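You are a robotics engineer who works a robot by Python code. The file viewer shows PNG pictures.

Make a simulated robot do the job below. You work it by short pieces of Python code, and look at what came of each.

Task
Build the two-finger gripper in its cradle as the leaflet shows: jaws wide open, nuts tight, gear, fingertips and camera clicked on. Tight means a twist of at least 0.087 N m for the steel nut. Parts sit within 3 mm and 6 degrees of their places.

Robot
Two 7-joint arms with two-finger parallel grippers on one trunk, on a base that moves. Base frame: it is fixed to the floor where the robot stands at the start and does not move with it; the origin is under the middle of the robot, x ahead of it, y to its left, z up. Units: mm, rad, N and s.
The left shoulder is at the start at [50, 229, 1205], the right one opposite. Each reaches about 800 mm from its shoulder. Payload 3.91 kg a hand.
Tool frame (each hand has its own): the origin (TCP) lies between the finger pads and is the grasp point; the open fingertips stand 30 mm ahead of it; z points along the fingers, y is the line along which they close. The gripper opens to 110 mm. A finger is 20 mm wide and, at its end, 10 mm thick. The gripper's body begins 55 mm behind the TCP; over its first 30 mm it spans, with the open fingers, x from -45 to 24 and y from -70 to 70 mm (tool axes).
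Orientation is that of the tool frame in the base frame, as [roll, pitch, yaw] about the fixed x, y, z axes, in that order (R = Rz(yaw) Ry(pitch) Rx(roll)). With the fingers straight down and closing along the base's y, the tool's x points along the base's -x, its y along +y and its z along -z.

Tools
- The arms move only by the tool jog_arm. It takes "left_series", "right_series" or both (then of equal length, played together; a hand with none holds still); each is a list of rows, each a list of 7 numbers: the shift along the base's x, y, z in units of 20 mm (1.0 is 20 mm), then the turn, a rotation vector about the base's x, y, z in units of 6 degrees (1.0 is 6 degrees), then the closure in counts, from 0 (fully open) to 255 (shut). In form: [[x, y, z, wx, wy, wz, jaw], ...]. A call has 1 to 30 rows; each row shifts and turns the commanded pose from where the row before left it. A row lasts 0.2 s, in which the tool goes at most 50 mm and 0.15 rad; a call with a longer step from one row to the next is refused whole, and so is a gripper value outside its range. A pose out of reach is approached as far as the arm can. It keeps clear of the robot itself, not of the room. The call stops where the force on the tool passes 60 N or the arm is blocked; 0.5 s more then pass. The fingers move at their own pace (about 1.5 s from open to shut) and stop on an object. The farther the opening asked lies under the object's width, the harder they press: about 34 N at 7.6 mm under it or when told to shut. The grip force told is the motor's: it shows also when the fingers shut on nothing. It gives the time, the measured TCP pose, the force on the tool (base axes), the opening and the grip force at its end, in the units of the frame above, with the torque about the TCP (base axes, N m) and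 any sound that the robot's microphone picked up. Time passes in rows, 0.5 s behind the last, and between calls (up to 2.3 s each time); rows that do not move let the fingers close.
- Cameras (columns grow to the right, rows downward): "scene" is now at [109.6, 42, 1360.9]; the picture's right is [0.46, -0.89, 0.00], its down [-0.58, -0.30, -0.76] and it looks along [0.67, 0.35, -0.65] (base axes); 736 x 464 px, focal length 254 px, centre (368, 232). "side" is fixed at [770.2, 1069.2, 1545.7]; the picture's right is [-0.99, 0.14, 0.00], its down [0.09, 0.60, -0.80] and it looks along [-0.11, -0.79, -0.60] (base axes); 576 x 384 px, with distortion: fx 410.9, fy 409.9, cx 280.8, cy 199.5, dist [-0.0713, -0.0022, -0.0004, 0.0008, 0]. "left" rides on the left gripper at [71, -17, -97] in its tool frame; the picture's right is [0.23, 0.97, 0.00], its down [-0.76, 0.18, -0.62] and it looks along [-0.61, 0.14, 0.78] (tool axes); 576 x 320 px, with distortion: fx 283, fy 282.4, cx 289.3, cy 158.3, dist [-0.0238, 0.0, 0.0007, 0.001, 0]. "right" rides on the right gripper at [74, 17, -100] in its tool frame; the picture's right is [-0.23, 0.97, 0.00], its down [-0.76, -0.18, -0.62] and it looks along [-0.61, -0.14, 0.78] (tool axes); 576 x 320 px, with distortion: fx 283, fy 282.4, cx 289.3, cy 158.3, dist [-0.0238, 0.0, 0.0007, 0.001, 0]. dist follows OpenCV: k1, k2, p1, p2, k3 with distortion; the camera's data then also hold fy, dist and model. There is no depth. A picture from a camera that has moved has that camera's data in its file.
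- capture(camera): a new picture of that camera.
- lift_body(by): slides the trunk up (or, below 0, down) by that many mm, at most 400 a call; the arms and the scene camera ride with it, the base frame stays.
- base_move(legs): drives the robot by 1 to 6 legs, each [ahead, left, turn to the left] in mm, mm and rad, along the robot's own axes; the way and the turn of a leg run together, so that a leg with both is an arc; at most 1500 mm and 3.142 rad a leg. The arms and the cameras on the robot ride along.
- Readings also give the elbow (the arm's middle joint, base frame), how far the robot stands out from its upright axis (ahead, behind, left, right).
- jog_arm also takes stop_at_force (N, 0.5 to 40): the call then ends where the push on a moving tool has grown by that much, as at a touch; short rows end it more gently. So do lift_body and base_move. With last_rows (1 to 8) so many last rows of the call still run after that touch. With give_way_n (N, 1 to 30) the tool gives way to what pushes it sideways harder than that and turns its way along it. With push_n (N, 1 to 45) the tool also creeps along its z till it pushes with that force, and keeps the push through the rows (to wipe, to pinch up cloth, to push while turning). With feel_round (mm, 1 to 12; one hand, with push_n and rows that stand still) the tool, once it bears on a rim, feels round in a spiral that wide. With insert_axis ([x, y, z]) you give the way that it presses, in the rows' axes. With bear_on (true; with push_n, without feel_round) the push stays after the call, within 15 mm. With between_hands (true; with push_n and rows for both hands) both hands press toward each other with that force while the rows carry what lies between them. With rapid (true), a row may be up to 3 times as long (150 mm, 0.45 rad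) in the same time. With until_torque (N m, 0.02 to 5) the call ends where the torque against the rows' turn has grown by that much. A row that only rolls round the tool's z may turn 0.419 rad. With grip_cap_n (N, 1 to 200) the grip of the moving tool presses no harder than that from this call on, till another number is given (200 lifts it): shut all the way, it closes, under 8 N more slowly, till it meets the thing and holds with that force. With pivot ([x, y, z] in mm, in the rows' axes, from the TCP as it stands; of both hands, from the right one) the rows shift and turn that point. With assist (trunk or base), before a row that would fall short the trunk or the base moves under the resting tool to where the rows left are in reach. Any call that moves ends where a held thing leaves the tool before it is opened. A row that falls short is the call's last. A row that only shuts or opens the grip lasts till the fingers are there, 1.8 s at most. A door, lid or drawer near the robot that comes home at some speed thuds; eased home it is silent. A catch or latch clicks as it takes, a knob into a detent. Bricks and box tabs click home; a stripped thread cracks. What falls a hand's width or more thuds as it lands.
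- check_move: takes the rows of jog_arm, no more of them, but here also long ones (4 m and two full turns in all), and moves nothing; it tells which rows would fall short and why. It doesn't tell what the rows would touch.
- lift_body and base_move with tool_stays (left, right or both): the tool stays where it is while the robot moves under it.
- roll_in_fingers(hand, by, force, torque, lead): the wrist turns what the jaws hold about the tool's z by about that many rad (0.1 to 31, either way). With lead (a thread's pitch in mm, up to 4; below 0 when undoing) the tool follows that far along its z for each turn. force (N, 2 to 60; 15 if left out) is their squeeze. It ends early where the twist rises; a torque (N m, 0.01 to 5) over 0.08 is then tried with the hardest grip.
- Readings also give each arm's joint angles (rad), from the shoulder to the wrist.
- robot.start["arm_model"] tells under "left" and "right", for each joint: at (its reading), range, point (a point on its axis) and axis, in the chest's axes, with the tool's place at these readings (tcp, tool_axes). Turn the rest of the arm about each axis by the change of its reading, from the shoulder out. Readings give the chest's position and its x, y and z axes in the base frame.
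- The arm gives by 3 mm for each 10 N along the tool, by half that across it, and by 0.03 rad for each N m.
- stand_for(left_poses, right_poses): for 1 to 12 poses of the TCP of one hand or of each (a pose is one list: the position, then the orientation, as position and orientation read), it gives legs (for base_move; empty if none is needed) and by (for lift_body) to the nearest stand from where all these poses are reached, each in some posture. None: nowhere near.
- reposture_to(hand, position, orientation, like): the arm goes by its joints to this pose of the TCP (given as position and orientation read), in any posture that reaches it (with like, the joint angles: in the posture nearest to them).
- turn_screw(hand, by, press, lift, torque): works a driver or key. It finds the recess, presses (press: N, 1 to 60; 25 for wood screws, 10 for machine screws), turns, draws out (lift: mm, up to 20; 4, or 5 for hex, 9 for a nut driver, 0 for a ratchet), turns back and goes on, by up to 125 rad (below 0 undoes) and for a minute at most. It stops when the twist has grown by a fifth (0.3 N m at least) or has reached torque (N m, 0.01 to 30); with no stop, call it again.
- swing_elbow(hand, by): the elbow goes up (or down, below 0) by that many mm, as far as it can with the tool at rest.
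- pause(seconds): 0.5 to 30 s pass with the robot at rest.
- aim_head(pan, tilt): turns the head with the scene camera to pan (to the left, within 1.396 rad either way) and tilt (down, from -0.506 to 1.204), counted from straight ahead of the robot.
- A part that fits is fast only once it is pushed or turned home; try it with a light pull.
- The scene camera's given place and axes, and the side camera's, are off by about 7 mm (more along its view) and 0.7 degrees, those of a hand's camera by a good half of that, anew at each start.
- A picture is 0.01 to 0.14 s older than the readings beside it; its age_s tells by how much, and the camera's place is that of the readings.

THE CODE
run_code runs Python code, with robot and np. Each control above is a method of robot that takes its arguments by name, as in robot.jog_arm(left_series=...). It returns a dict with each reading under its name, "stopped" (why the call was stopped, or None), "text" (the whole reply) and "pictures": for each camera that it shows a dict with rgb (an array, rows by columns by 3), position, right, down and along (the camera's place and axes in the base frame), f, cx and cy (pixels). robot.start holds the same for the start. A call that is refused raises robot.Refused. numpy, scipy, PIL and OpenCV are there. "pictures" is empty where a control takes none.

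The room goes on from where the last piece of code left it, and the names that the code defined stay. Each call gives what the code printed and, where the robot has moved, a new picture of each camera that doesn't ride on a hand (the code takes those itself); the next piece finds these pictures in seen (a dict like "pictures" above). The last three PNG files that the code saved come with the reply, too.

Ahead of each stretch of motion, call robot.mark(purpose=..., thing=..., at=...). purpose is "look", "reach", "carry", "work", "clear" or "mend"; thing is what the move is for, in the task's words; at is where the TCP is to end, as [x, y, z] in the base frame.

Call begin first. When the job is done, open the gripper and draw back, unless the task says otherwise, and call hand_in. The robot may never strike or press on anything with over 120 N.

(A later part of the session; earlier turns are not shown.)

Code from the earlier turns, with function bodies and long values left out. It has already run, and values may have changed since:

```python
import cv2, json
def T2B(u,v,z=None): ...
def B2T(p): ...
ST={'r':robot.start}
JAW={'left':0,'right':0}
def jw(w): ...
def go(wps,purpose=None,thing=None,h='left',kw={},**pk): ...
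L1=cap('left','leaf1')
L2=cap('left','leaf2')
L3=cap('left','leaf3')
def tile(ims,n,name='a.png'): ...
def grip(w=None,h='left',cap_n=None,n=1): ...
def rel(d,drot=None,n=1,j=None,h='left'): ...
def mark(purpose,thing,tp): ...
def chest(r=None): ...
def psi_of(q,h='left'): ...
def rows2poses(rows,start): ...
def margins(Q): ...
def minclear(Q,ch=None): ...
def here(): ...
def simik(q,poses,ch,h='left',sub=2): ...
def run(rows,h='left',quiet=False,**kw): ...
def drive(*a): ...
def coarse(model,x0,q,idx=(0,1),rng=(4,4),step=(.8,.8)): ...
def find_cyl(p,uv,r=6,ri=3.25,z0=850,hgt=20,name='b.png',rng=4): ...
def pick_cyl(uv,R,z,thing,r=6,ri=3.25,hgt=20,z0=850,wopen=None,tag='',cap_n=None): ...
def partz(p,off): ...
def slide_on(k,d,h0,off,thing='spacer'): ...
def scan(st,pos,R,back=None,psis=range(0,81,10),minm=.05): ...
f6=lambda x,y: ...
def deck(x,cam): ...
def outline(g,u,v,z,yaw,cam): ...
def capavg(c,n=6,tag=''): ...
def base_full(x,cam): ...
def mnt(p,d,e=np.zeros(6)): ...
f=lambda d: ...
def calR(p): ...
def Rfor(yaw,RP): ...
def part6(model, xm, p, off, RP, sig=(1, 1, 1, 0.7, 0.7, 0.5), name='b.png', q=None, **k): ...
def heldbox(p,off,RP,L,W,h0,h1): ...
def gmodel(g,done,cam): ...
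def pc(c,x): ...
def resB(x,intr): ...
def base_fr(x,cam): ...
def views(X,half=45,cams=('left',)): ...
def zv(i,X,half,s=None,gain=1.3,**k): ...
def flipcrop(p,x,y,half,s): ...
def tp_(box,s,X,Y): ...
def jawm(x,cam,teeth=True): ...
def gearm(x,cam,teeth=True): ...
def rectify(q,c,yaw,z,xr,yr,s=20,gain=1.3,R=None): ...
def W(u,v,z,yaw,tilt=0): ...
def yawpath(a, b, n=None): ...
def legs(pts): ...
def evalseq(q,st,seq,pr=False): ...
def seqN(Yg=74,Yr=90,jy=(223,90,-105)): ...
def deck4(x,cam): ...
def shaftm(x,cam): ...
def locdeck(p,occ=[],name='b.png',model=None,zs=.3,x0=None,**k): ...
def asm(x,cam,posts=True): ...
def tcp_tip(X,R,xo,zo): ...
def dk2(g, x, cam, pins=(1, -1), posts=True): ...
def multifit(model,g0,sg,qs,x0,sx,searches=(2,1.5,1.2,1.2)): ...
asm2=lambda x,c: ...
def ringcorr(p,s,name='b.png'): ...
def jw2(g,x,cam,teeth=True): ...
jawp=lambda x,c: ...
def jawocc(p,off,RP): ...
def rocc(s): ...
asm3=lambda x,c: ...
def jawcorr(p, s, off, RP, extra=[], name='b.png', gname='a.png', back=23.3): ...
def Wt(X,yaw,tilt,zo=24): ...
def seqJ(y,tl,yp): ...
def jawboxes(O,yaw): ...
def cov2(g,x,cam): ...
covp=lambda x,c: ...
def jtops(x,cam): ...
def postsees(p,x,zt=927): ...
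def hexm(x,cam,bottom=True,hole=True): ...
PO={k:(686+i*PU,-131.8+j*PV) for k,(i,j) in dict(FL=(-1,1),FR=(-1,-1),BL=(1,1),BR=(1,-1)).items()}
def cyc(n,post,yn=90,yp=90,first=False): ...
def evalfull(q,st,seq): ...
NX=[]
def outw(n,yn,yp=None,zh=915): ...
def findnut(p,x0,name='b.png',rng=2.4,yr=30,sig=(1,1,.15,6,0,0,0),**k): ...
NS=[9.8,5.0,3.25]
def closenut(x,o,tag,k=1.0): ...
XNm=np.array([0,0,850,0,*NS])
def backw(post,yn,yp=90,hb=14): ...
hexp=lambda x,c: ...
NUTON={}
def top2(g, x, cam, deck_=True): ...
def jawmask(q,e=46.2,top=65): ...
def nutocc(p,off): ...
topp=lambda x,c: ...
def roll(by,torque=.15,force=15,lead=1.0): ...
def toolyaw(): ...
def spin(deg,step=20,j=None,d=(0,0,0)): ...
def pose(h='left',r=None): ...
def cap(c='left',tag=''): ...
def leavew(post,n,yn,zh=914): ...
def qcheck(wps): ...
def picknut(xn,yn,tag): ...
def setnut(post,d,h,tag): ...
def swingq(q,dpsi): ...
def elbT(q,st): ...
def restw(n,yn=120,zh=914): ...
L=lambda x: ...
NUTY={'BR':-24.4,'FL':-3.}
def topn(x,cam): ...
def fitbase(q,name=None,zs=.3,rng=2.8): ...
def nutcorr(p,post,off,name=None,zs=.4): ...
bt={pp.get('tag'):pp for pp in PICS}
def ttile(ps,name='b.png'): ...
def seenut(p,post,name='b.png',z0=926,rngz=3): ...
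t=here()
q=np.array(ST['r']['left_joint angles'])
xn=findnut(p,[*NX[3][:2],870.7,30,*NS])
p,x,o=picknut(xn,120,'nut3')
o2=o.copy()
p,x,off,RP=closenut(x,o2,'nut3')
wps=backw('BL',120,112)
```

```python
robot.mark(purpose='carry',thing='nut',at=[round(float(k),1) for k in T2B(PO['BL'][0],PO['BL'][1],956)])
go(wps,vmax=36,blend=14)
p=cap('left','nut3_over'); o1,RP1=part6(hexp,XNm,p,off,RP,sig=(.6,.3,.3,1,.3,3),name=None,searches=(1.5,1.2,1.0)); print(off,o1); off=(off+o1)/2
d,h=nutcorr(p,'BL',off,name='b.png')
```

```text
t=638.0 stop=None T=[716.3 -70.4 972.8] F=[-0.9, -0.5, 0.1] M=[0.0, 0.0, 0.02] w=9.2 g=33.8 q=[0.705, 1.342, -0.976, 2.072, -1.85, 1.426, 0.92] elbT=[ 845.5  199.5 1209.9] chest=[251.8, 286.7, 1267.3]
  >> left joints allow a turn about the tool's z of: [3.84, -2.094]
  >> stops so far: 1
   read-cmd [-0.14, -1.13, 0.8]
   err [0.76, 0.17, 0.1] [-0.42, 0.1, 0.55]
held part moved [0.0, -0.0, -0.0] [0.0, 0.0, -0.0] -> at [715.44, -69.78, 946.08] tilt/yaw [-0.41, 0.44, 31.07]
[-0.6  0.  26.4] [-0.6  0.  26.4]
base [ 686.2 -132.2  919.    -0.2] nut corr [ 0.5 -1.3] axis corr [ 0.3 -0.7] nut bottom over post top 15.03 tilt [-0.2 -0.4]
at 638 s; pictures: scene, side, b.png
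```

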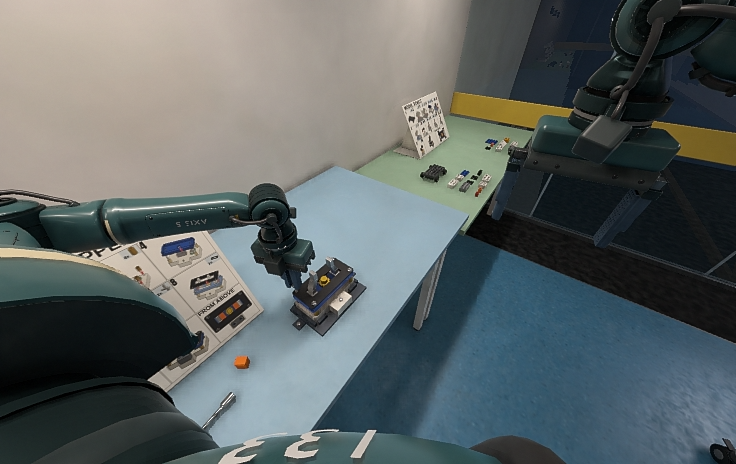

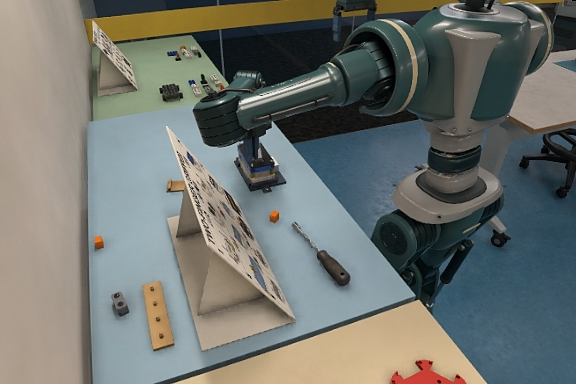

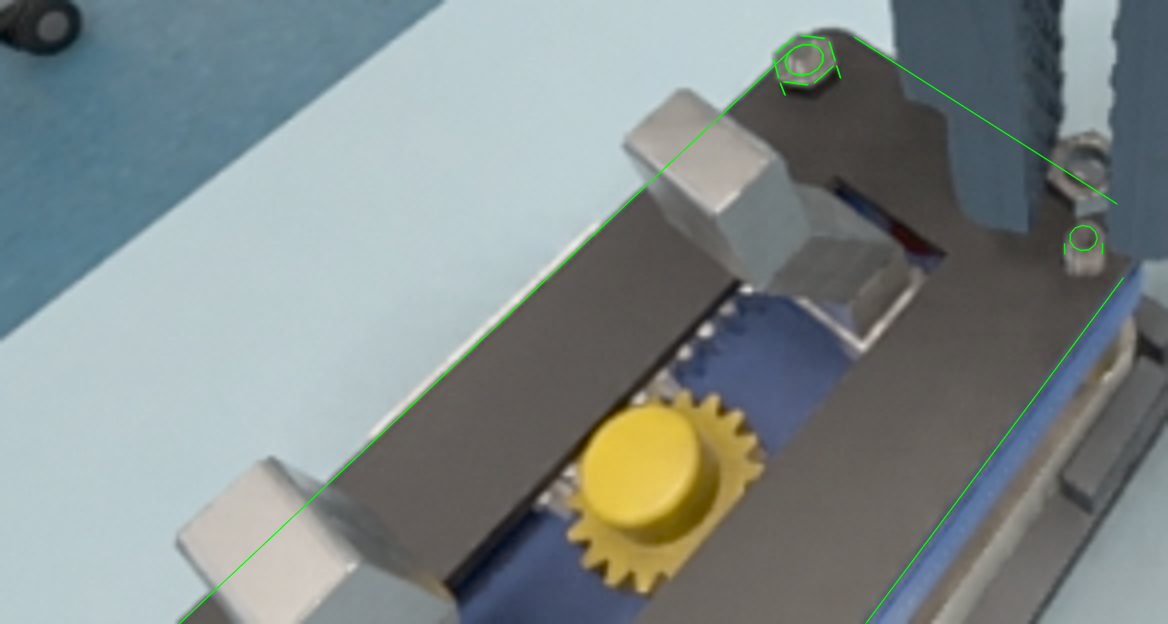

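```python
run(rel((d[0],d[1],-(h-3.5)),n=2))
p=cap('left','nut3_over2'); d,h=nutcorr(p,'BL',off,name='c.png',zs=.8)
if np.abs(d).max()<1.3 and 1<h<6:
    r=run(rel((d[0]*.85,d[1]*.85,-(h-1.2)))+rel((0,0,-6.2),n=12),stop_at_force=5,give_way_n=1.5)
    p=cap('left','nut3_on'); o1,RP1=part6(hexp,XNm,p,off,RP,sig=(.6,.3,.3,1,.3,3),name=None,searches=(1.5,1.2,1.0)); d,h=nutcorr(p,'BL',o1,zs=1)
ttile([bt['nut1_on'],p])
```

```text
t=638.8 stop=None T=[715.5 -72.9 960. ] F=[0.7, 0.4, 0.0] M=[-0.01, -0.03, -0.01] w=9.2 g=34.1 q=[0.686, 1.33, -0.988, 2.053, -1.873, 1.401, 0.916] elbT=[ 847.   193.9 1203.5] chest=[251.8, 286.8, 1267.3]
  >> left joints allow a turn about the tool's z of: [3.84, -2.094]
  >> stops so far: 1
   read-cmd [-1.44, -2.35, -0.47]
base [ 685.3 -133.9  920.2   -0.5] nut corr [ 0.5 -1.1] axis corr [ 0.3 -0.6] nut bottom over post top 2.08 tilt [-0.2 -0.3]
t=641.6 stop=None T=[716.6 -72.8 955.8] F=[-0.6, 0.0, 1.8] M=[0.01, -0.03, -0.01] w=9.1 g=34.1 q=[0.679, 1.323, -0.993, 2.042, -1.883, 1.391, 0.913] elbT=[ 845.5  197.3 1204.1] chest=[251.6, 286.9, 1267.3]
  >> left joints allow a turn about the tool's z of: [3.84, -2.094]
  >> stops so far: 1
held part moved [0.09, -0.07, -0.06] [0.02, 0.0, -0.01] -> at [715.91, -72.34, 929.03] tilt/yaw [-0.45, 0.4, 31.06]
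base [ 686.1 -133.6  919.9   -0.4] nut corr [ 0.1 -0.2] axis corr [-0.   0.2] nut bottom over post top -2.87 tilt [-0.1 -0.5]
 (267, 92, 307, 132) 13
 (267, 92, 307, 132) 13
at 642 s; pictures: scene, side, c.png, b.png
```

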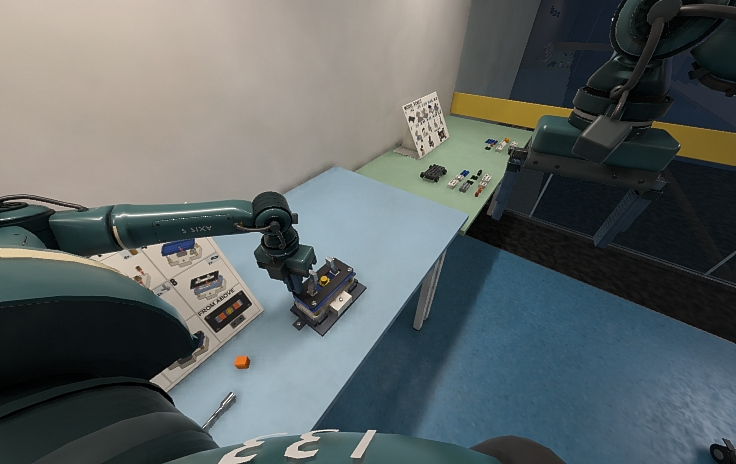

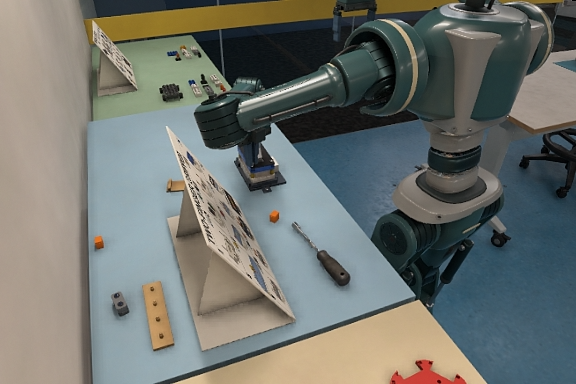

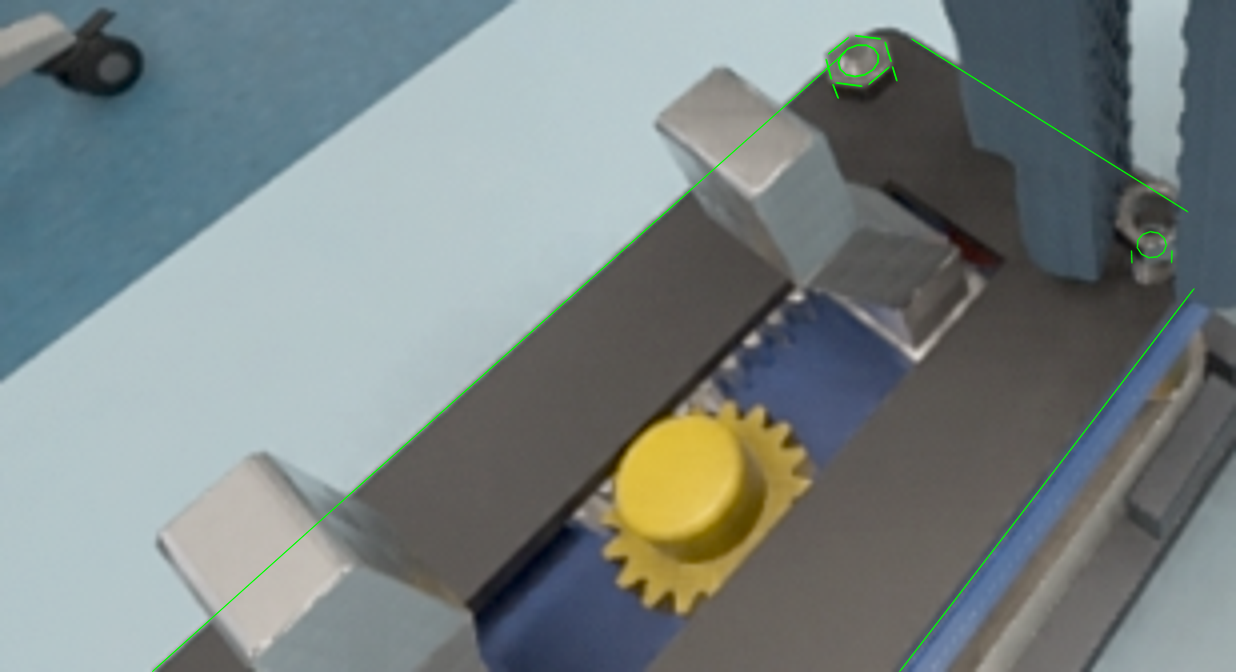

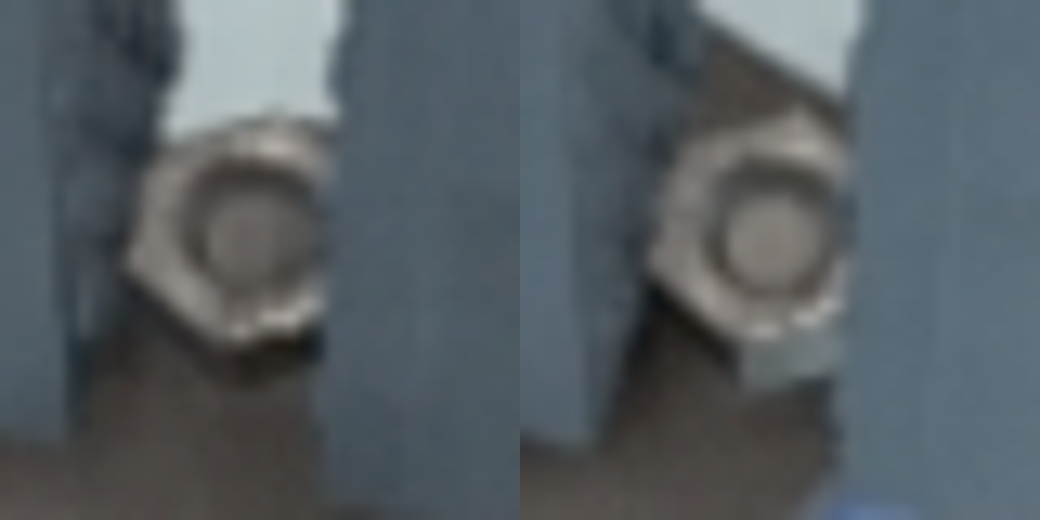

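```python
mark('work','nut',here()+[0,0,-4.5])
r=roll(28,torque=.15,force=25)
JAW['left']=jw(r['left_gripper_width'])
p=cap('left','nut3_r1'); x,xb=seenut(p,'BL',z0=925.5,rngz=2)
```

```text
t=705.2 stop=None T=[714.2 -70.8 951.8] F=[0.2, 0.9, 0.5] M=[0.02, -0.03, -0.01] w=16.3 g=0.0 q=[0.578, 1.29, -0.876, 2.033, -1.904, 1.443, -2.606] elbT=[ 845.2  194.5 1190.7] chest=[251.8, 286.8, 1267.3]
  >> stops so far: 1
  >> fingers rolled: 22.34
  >> strokes: 8
   yaw -88.6
base [ 685.7 -131.6  920.1   -0.1] nut [715.1 -70.4 925.7   3.1] top over cover 5.64 in tool [-0.   0.5 26.9] post in tool [-0.   0.6 26.9]
 (264, 88, 312, 136) 14
 (264, 88, 312, 136) 14
at 705 s; pictures: scene, side, b.png
```

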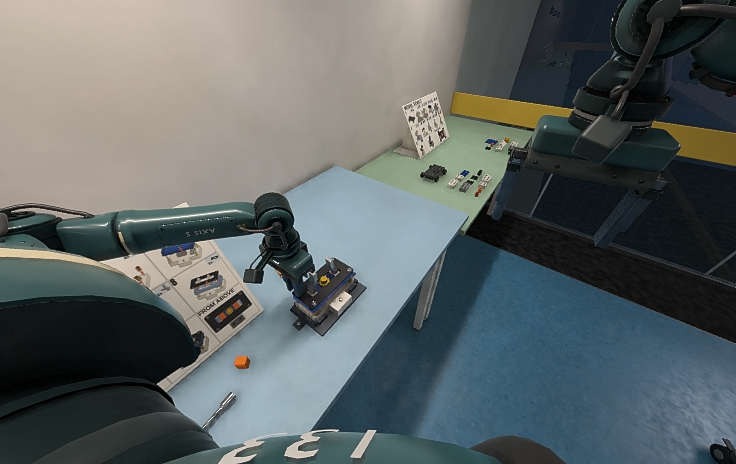

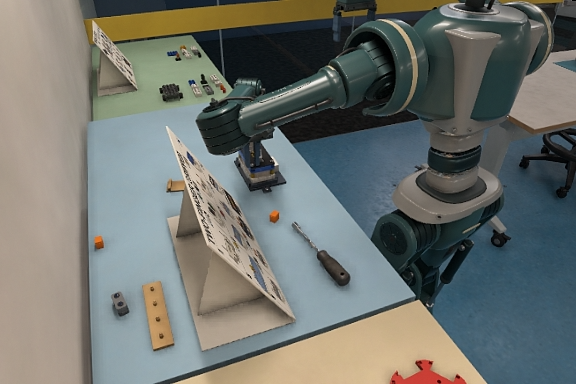

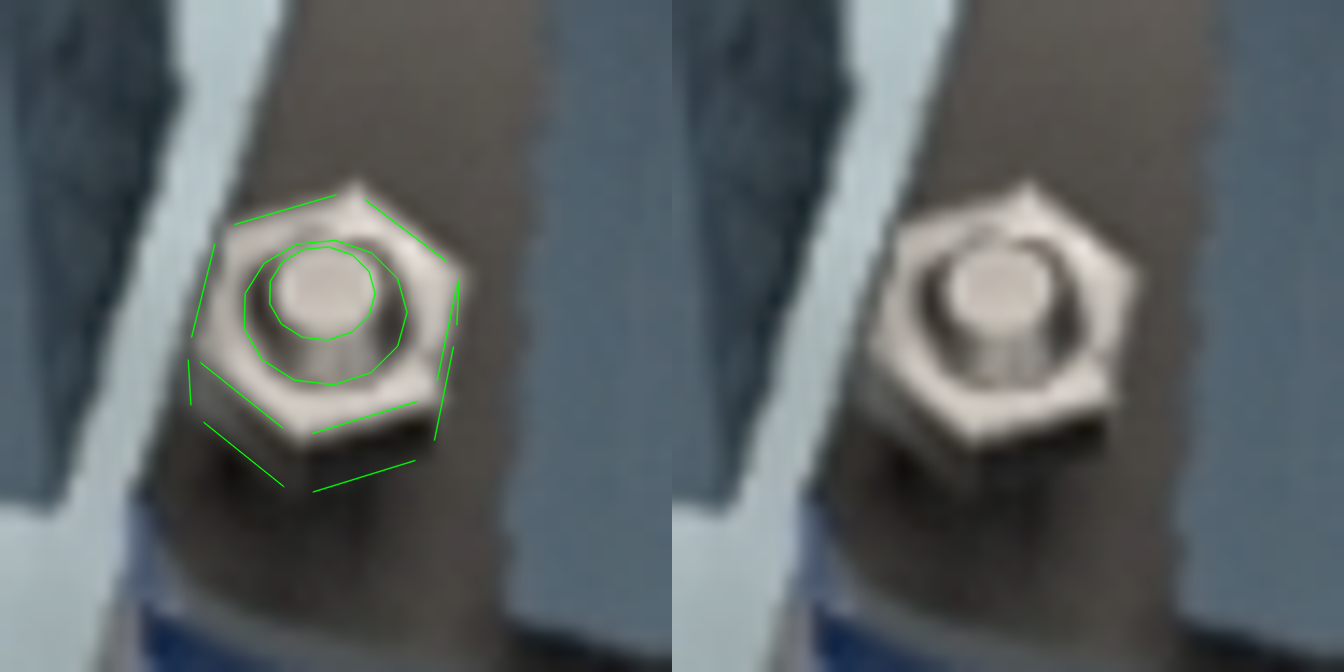

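```python
rows=spin(240,22,d=(0,0,-.8))
Q=simik(ST['r']['left_joint angles'],rows2poses(rows,pose()),chest()); mc=minclear(Q); print(mc,margins(Q),Q[-1].round(2),elbT(Q[-1],chest()))
if min(mc.values())>35:
    r=run(rows)
    p=cap('left','nut3_back'); x,xb=seenut(p,'BL',z0=925.6,rngz=1); print(toolyaw())
```

```text
{'fore': 63, 'upper': 61, 'wrist': 132, 'body': 66, 'cam': 97, 'tips': 75} (0.46, 6) [ 0.3  1.2 -0.6  2.  -2.   1.6  1.5] [ 834.4  202.8 1158.4]
t=707.8 stop=None T=[715.  -70.8 951. ] F=[0.5, -0.2, 0.1] M=[-0.01, -0.01, 0.0] w=16.3 g=0.2 q=[0.337, 1.203, -0.578, 2.032, -1.969, 1.55, 1.545] elbT=[ 833.8  204.8 1159.9] chest=[251.9, 286.8, 1267.3]
  >> left joints allow a turn about the tool's z of: [4.538, -1.745]
  >> stops so far: 1
   read-cmd [0.38, -0.14, -0.81]
base [ 685.9 -132.1  919.8    0. ] nut [715.5 -71.3 925.3  -0.3] top over cover 5.57 in tool [ 1.1  0.4 25.9] post in tool [ 0.7  0.1 25.9]
 (263, 88, 311, 136) 14
 (263, 88, 311, 136) 14
151.82886343603388
at 708 s; pictures: scene, side, b.png
```

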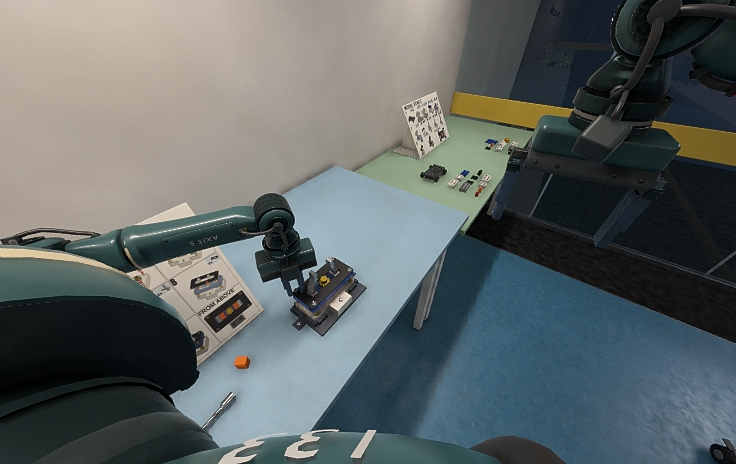

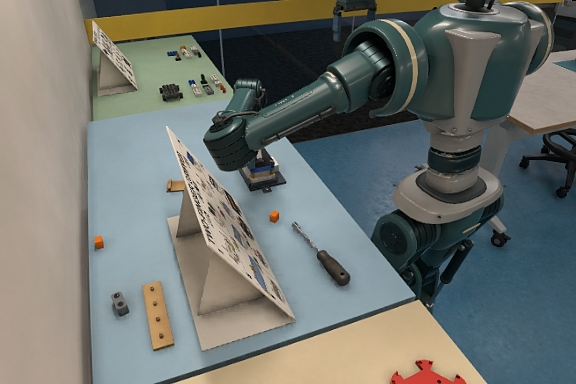

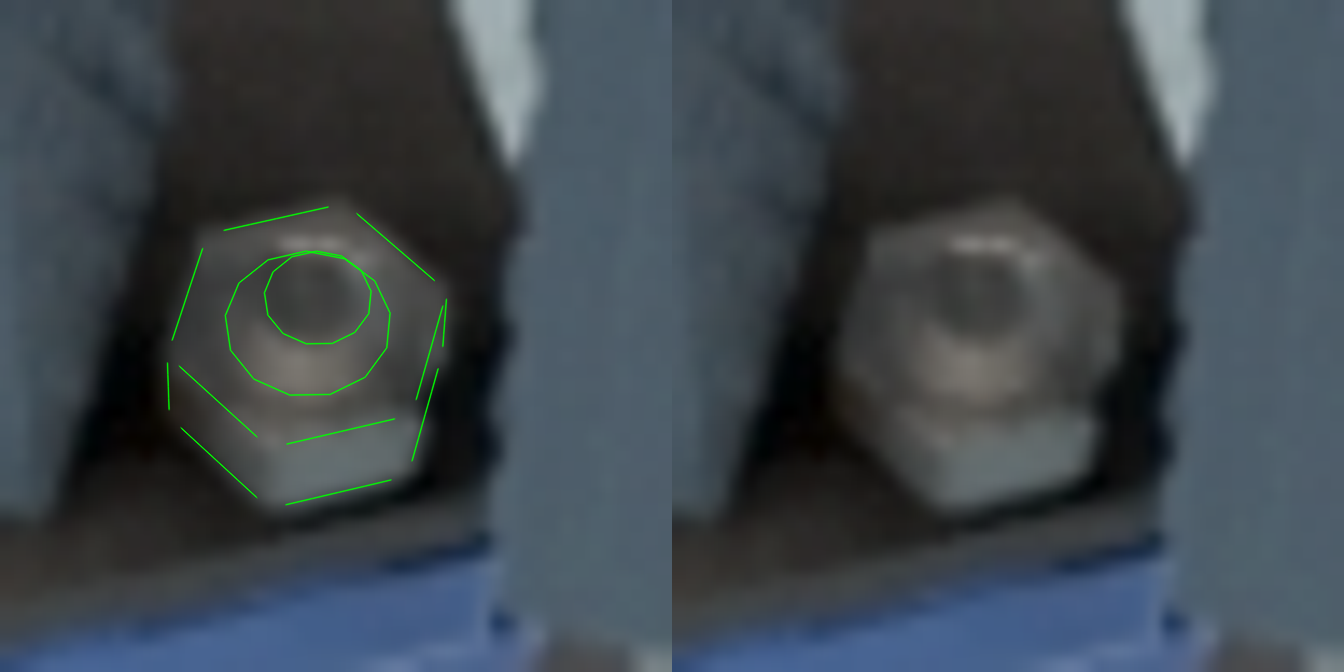

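```python
r=grip(cap_n=200)
y1=toolyaw()
r=run(spin(-238,8,d=(0,0,-.65)),until_torque=.15); print(y1,toolyaw())
if r['stopped']:
    r=run(spin(-10,2),until_torque=.35); print(toolyaw())
```

```text
t=708.4 stop=None T=[714.9 -71.  951.1] F=[0.4, -0.3, 1.0] M=[-0.06, -0.07, 0.05] w=9.0 g=34.0 q=[0.339, 1.203, -0.578, 2.033, -1.97, 1.55, 1.545] elbT=[ 833.8  204.8 1159.9] chest=[251.8, 286.8, 1267.3]
  >> left joints allow a turn about the tool's z of: [4.538, -1.745]
  >> stops so far: 1
   read-cmd [0.24, -0.31, -0.71]
t=713.7 stop=stopped in row 24 (left hand): the torque grew by the amount asked; the commanded pose is now the measured one T=[715.  -71.7 951.7] F=[-0.1, 1.1, 0.0] M=[0.06, -0.03, -0.03] w=9.0 g=33.9 q=[0.525, 1.271, -0.815, 2.026, -1.916, 1.463, -1.571] elbT=[ 839.4  197.8 1185.7] chest=[251.8, 286.9, 1267.3]
  >> left joints allow a turn about the tool's z of: [1.396, -4.887]
  >> stops so far: 1
  >> stopped in row 24 (left hand): the torque grew by the amount asked; the commanded pose is now the measured one
151.68743531098087 -28.74759169501914
t=716.0 stop=None T=[716.3 -71.9 952. ] F=[0.2, 1.6, -0.6] M=[0.03, -0.04, 0.16] w=9.1 g=33.7 q=[0.536, 1.272, -0.824, 2.023, -1.911, 1.461, -1.74] elbT=[ 839.4  197.8 1185.7] chest=[251.9, 287.0, 1267.3]
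  >> left joints allow a turn about the tool's z of: [1.222, -5.061]
  >> stops so far: 1
   read-cmd [1.29, -0.19, 0.3]
-38.25869109419082
at 716 s; pictures: scene, side
```

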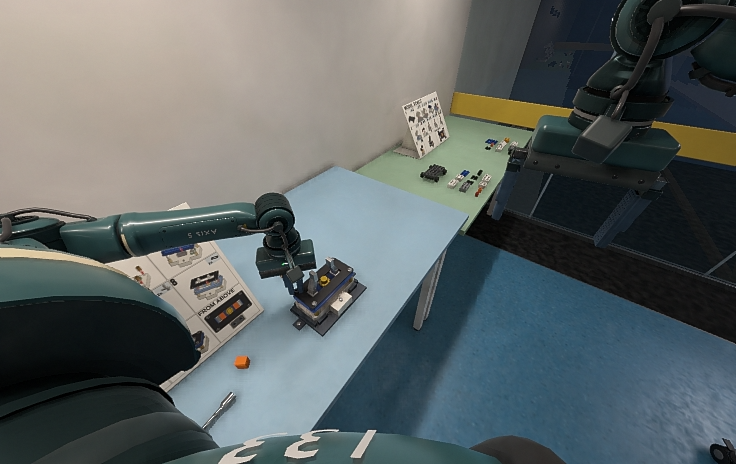

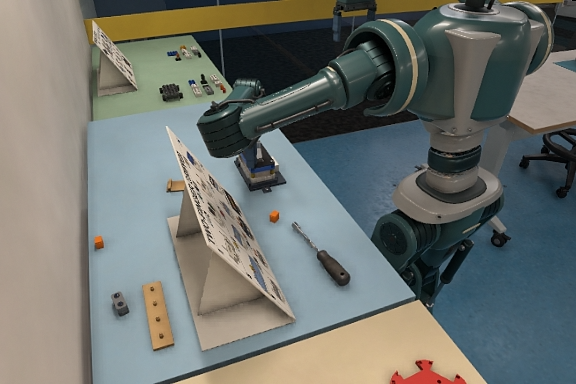

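```python
r=run(spin(-6,3),until_torque=.2); print(toolyaw())
t=here(); mark('clear','nut',t); grip(19)
p=cap('left','nut3_done'); x,xb=seenut(p,'BL',z0=925.2,rngz=.5)
NUTON['BL']=1; NUTY['BL']=float(x[3]); print(NUTY)
```

```text
t=716.7 stop=None T=[715.9 -72.4 950.9] F=[3.1, 0.7, 0.6] M=[-0.04, -0.09, 0.23] w=9.9 g=34.0 q=[0.536, 1.278, -0.831, 2.033, -1.92, 1.454, -1.829] elbT=[ 840.5  194.6 1185.4] chest=[252.1, 286.9, 1267.3]
  >> left joints allow a turn about the tool's z of: [1.047, -5.061]
  >> stops so far: 1
   read-cmd [0.89, -0.61, -0.8]
-43.7590859274467
t=717.2 stop=None T=[716.3 -72.2 951.5] F=[0.7, -0.6, 1.0] M=[-0.01, 0.0, 0.02] w=18.6 g=0.1 q=[0.541, 1.272, -0.833, 2.026, -1.913, 1.459, -1.843] elbT=[ 841.9  192.  1184.7] chest=[251.8, 286.8, 1267.3]
  >> left joints allow a turn about the tool's z of: [1.047, -5.061]
  >> stops so far: 1
   read-cmd [1.22, -0.49, -0.2]
base [ 686.5 -132.5  918.9   -0. ] nut [715.8 -71.1 924.5  -3.9] top over cover 5.56 in tool [ 0.3  1.  26.4] post in tool [ 0.   1.  26.4]
 (265, 90, 313, 138) 14
 (265, 90, 313, 138) 14
{'BR': -24.4, 'FL': -3.0, 'FR': -21.09178613481344, 'BL': -3.856791702288927}
at 717 s; pictures: scene, side, b.png
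```

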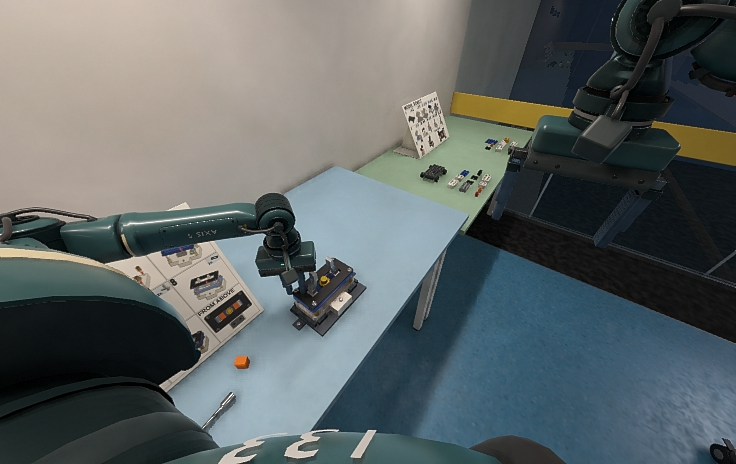

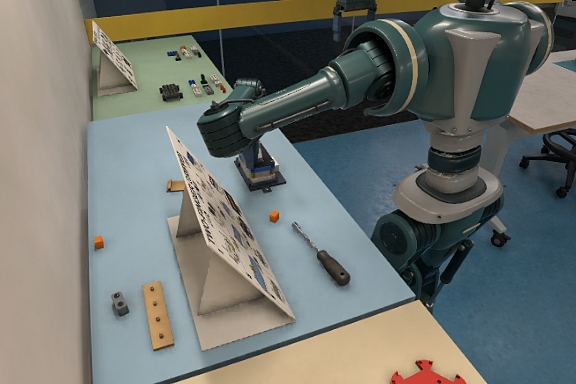

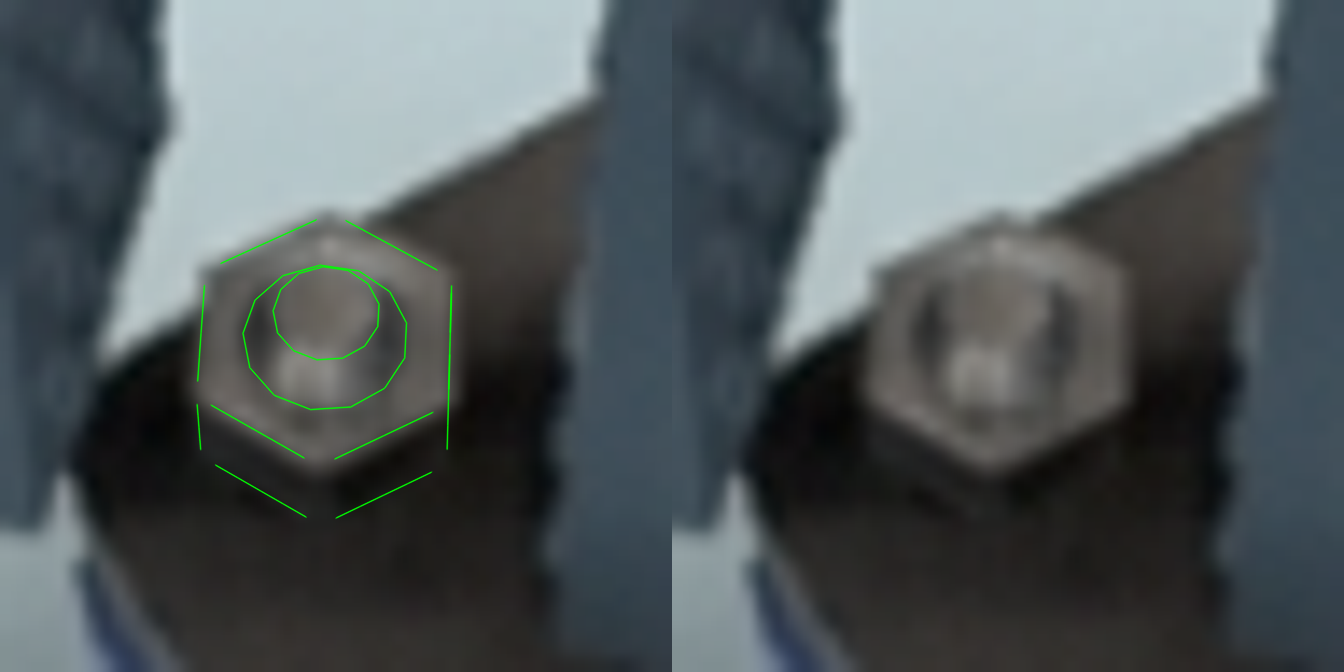

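```python
from PIL import Image
ims=[cv2.resize(np.asarray(k['rgb']),None,fx=2.6,fy=2.6,interpolation=cv2.INTER_CUBIC) for k in (L1,L2,L3)]
for im,nm in zip(ims,'abc'): Image.fromarray(im).save(nm+'.png')
```

```text
at 717 s; pictures: a.png, b.png, c.png
```

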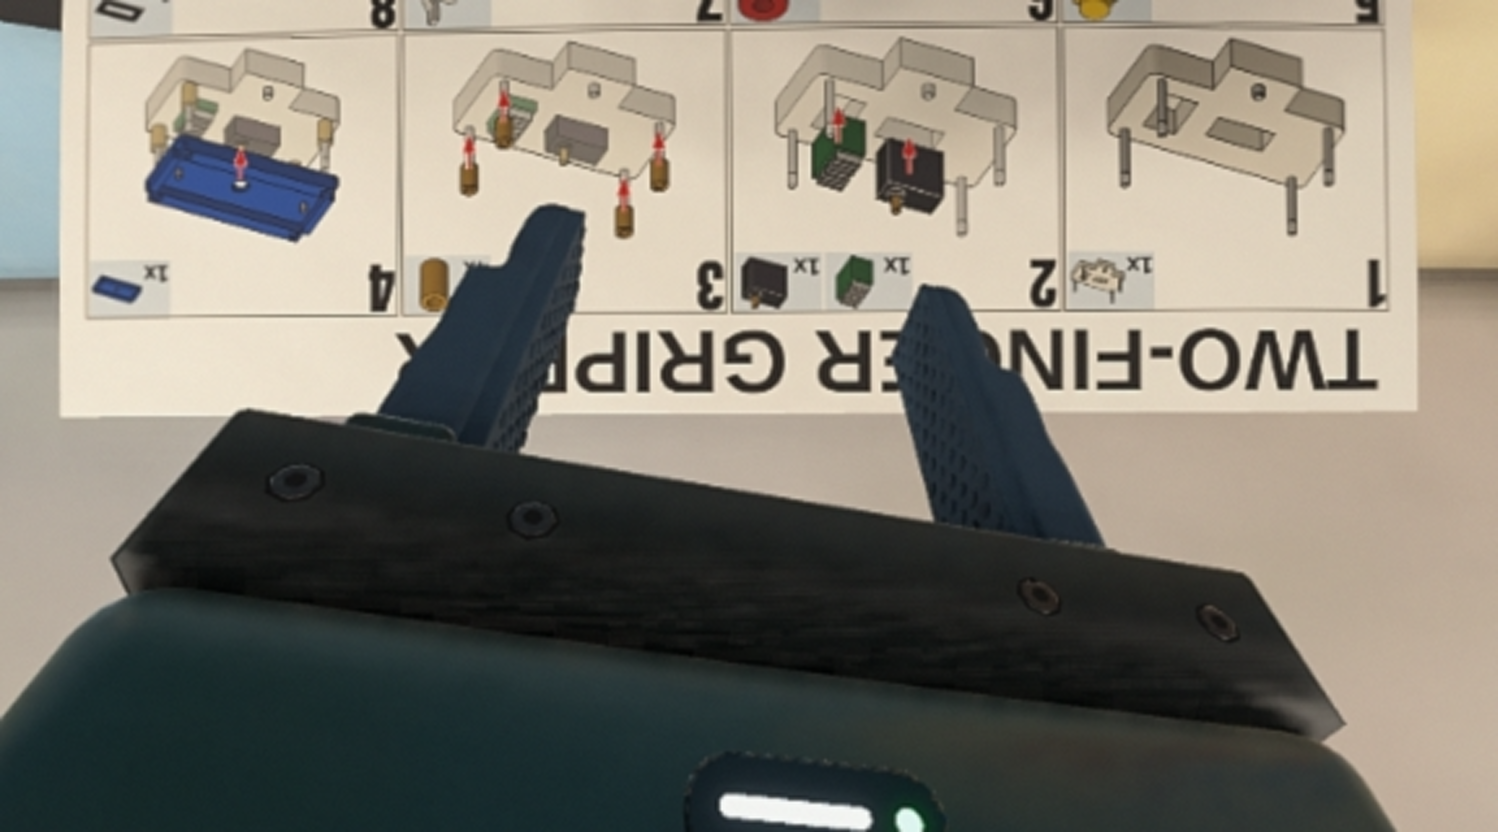

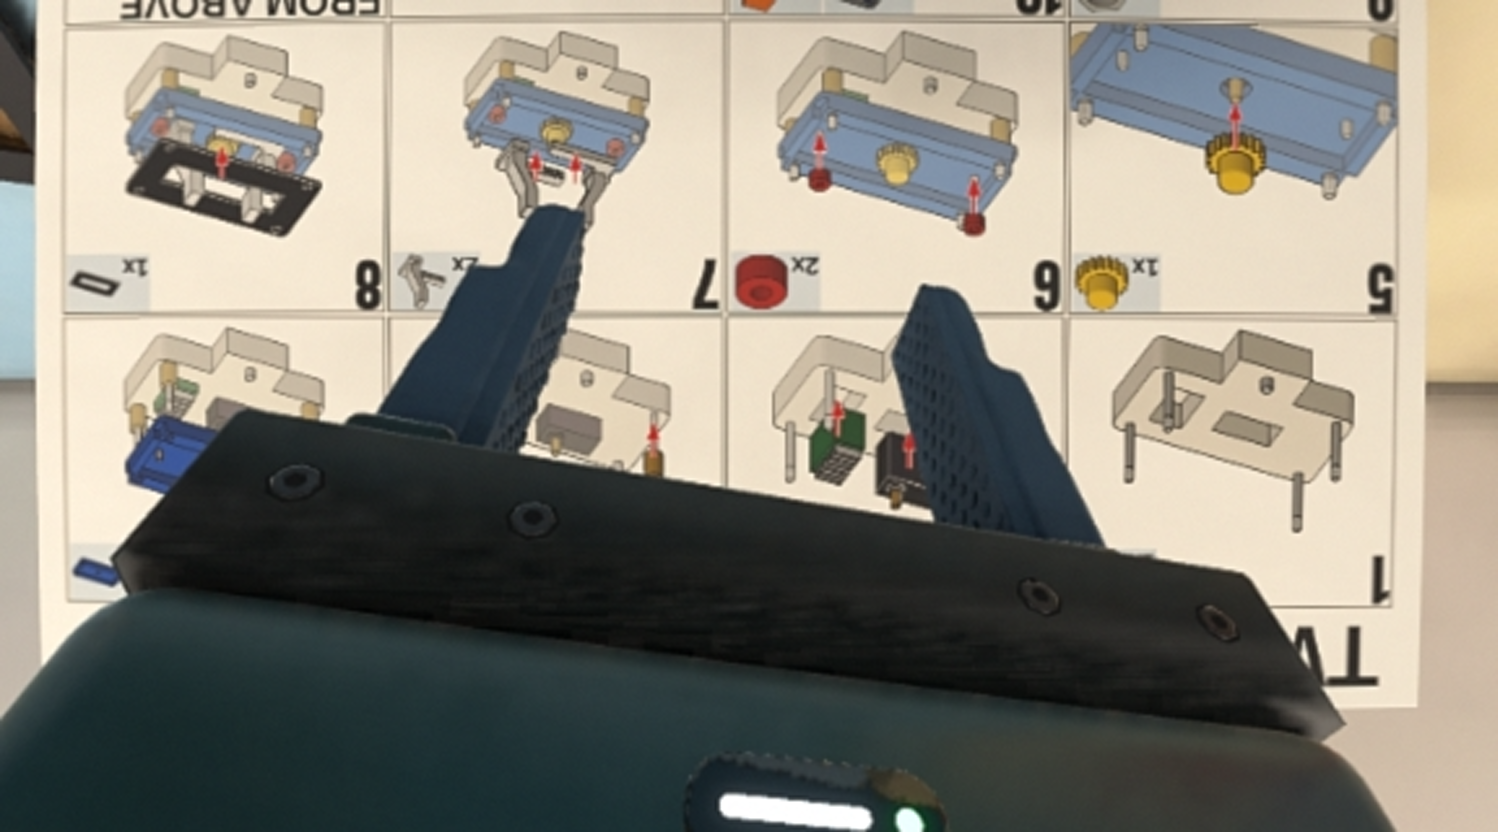

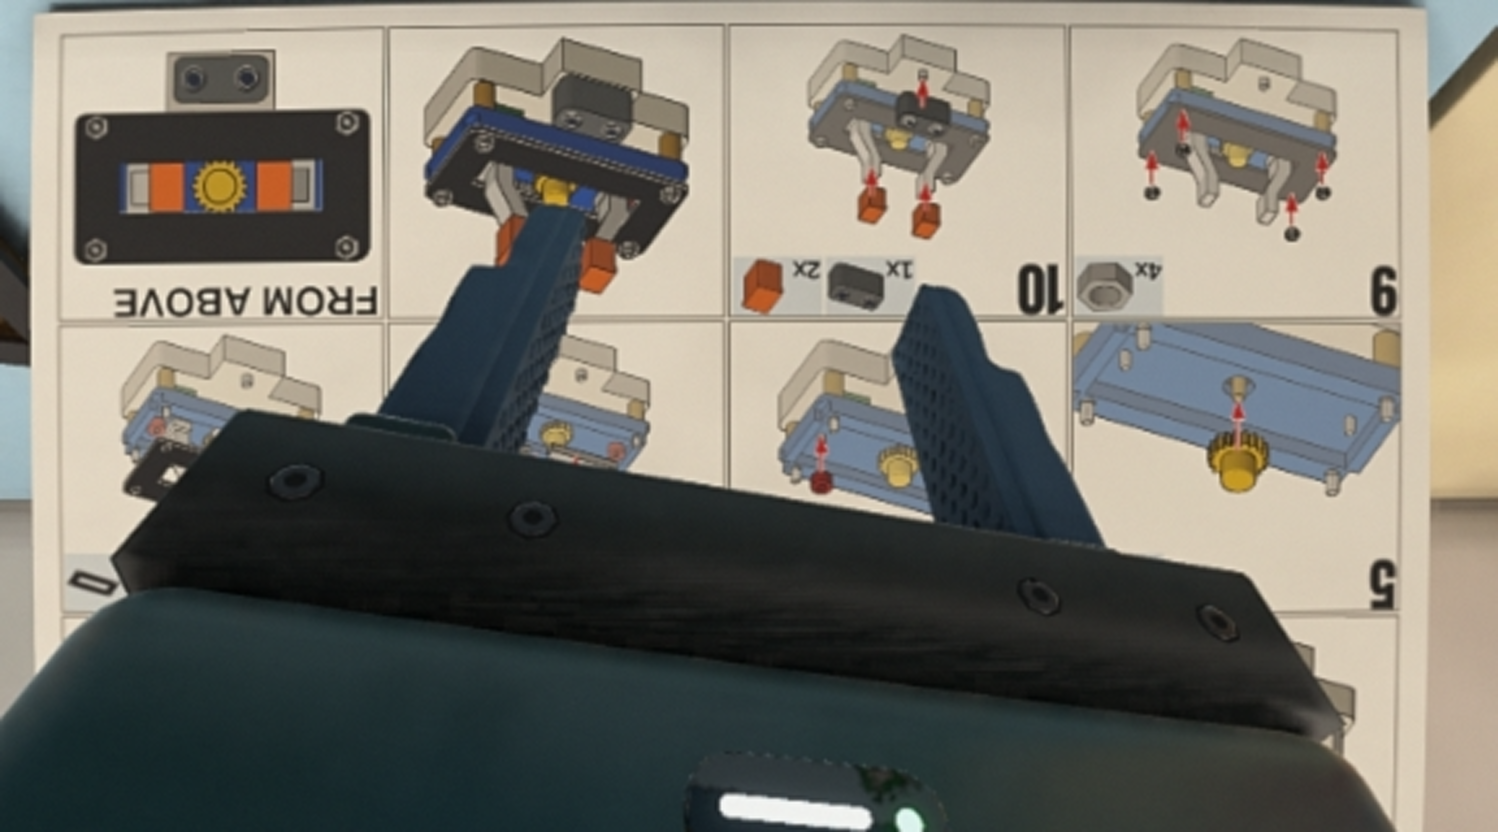

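```python
def zc(p,box,s,gain=1.2): 
    a=np.asarray(p['rgb'])[box[1]:box[3],box[0]:box[2]]; a=(255*(a/255.)**(1/gain)).astype('u1')
    return np.ascontiguousarray(cv2.resize(a,None,fx=s,fy=s,interpolation=cv2.INTER_CUBIC)[::-1,::-1])
tile([zc(L3,(278,8,412,124),6),zc(L3,(150,8,282,124),6)],2,'a.png')
tile([zc(L3,(20,8,150,124),8)],1,'b.png')
for v in views((1110,250,865)): print(v)
```

```text
(1, 'leaf1', 521, [314.0, 86.0], [736.0, 208.0, 1225.0])
(2, 'leaf2', 501, [312.0, 134.0], [695.0, 207.0, 1144.0])
(3, 'leaf3', 501, [312.0, 186.0], [653.0, 206.0, 1067.0])
(28, 'behind1', 430, [248.0, 19.0], [1030.0, 153.0, 1277.0])
(32, 'far1', 651, [434.0, 117.0], [757.0, -114.0, 1274.0])
(82, 'red2_over', 706, [4.0, 212.0], [703.0, -296.0, 1051.0])
(116, 'nut0_hover', 178, [169.0, 42.0], [1091.0, 173.0, 1024.0])
(117, 'nut0_pre', 163, [161.0, 45.0], [1096.0, 174.0, 1008.0])
(118, 'nut0_held', 162, [160.0, 44.0], [1095.0, 175.0, 1008.0])
(131, 'nut1_hover', 175, [167.0, 31.0], [1056.0, 197.0, 1023.0])
(142, 'nut1_t3', 641, [563.0, 293.0], [578.0, -49.0, 1061.0])
at 717 s; pictures: a.png, b.png
```

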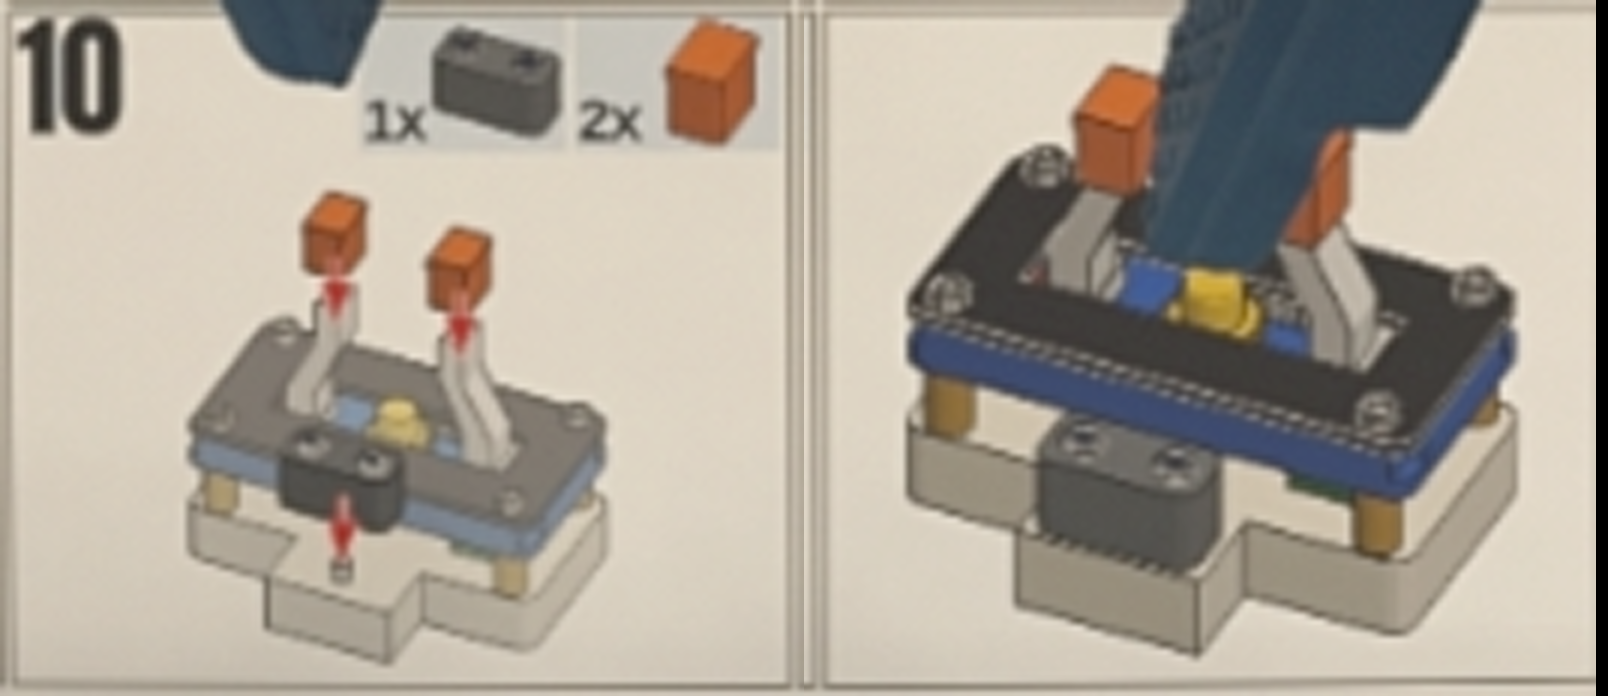

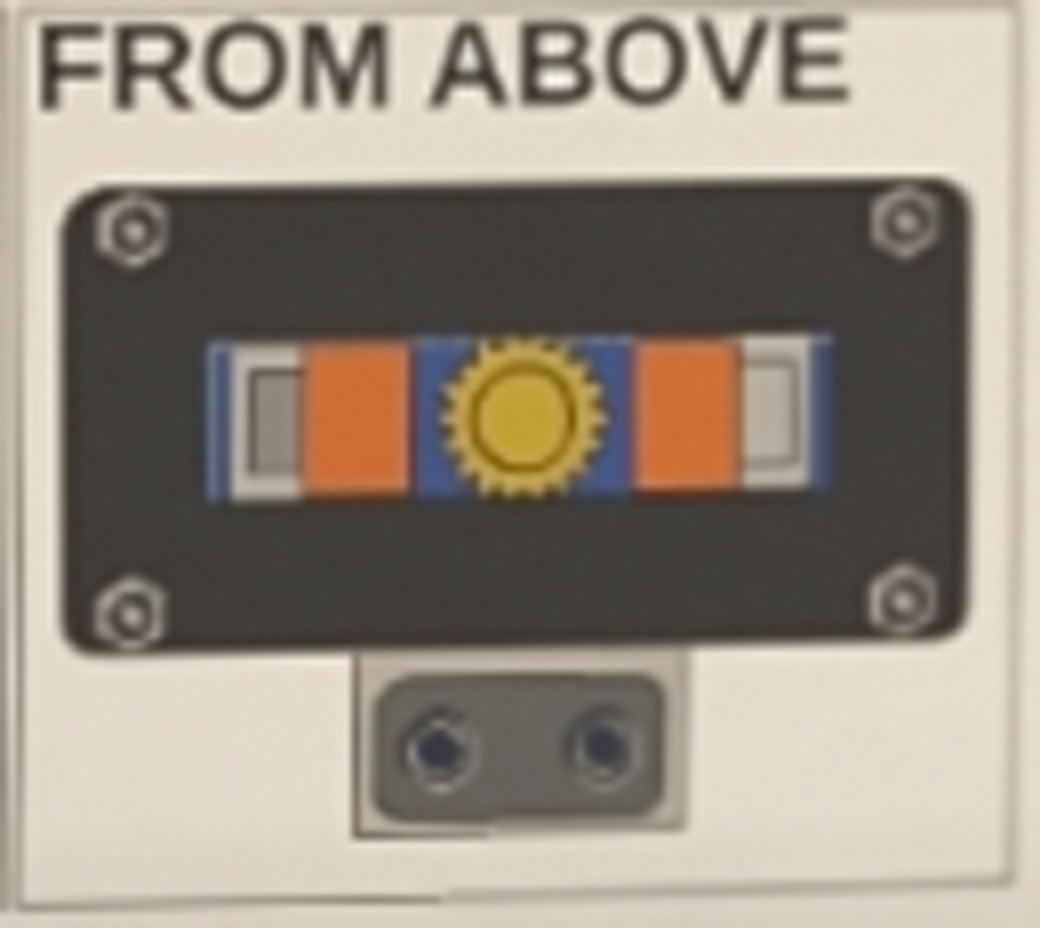

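```python
tile([zv(i,(1110,250,865),(60,42),6,gain=1.5) for i in (116,117,131,28)],2,'a.png')
```

```text
116 (109, 0, 229, 84) 6
117 (100, 3, 220, 87) 6
131 (106, -11, 226, 73) 6
28 (188, -23, 308, 61) 6
at 717 s; pictures: a.png
```

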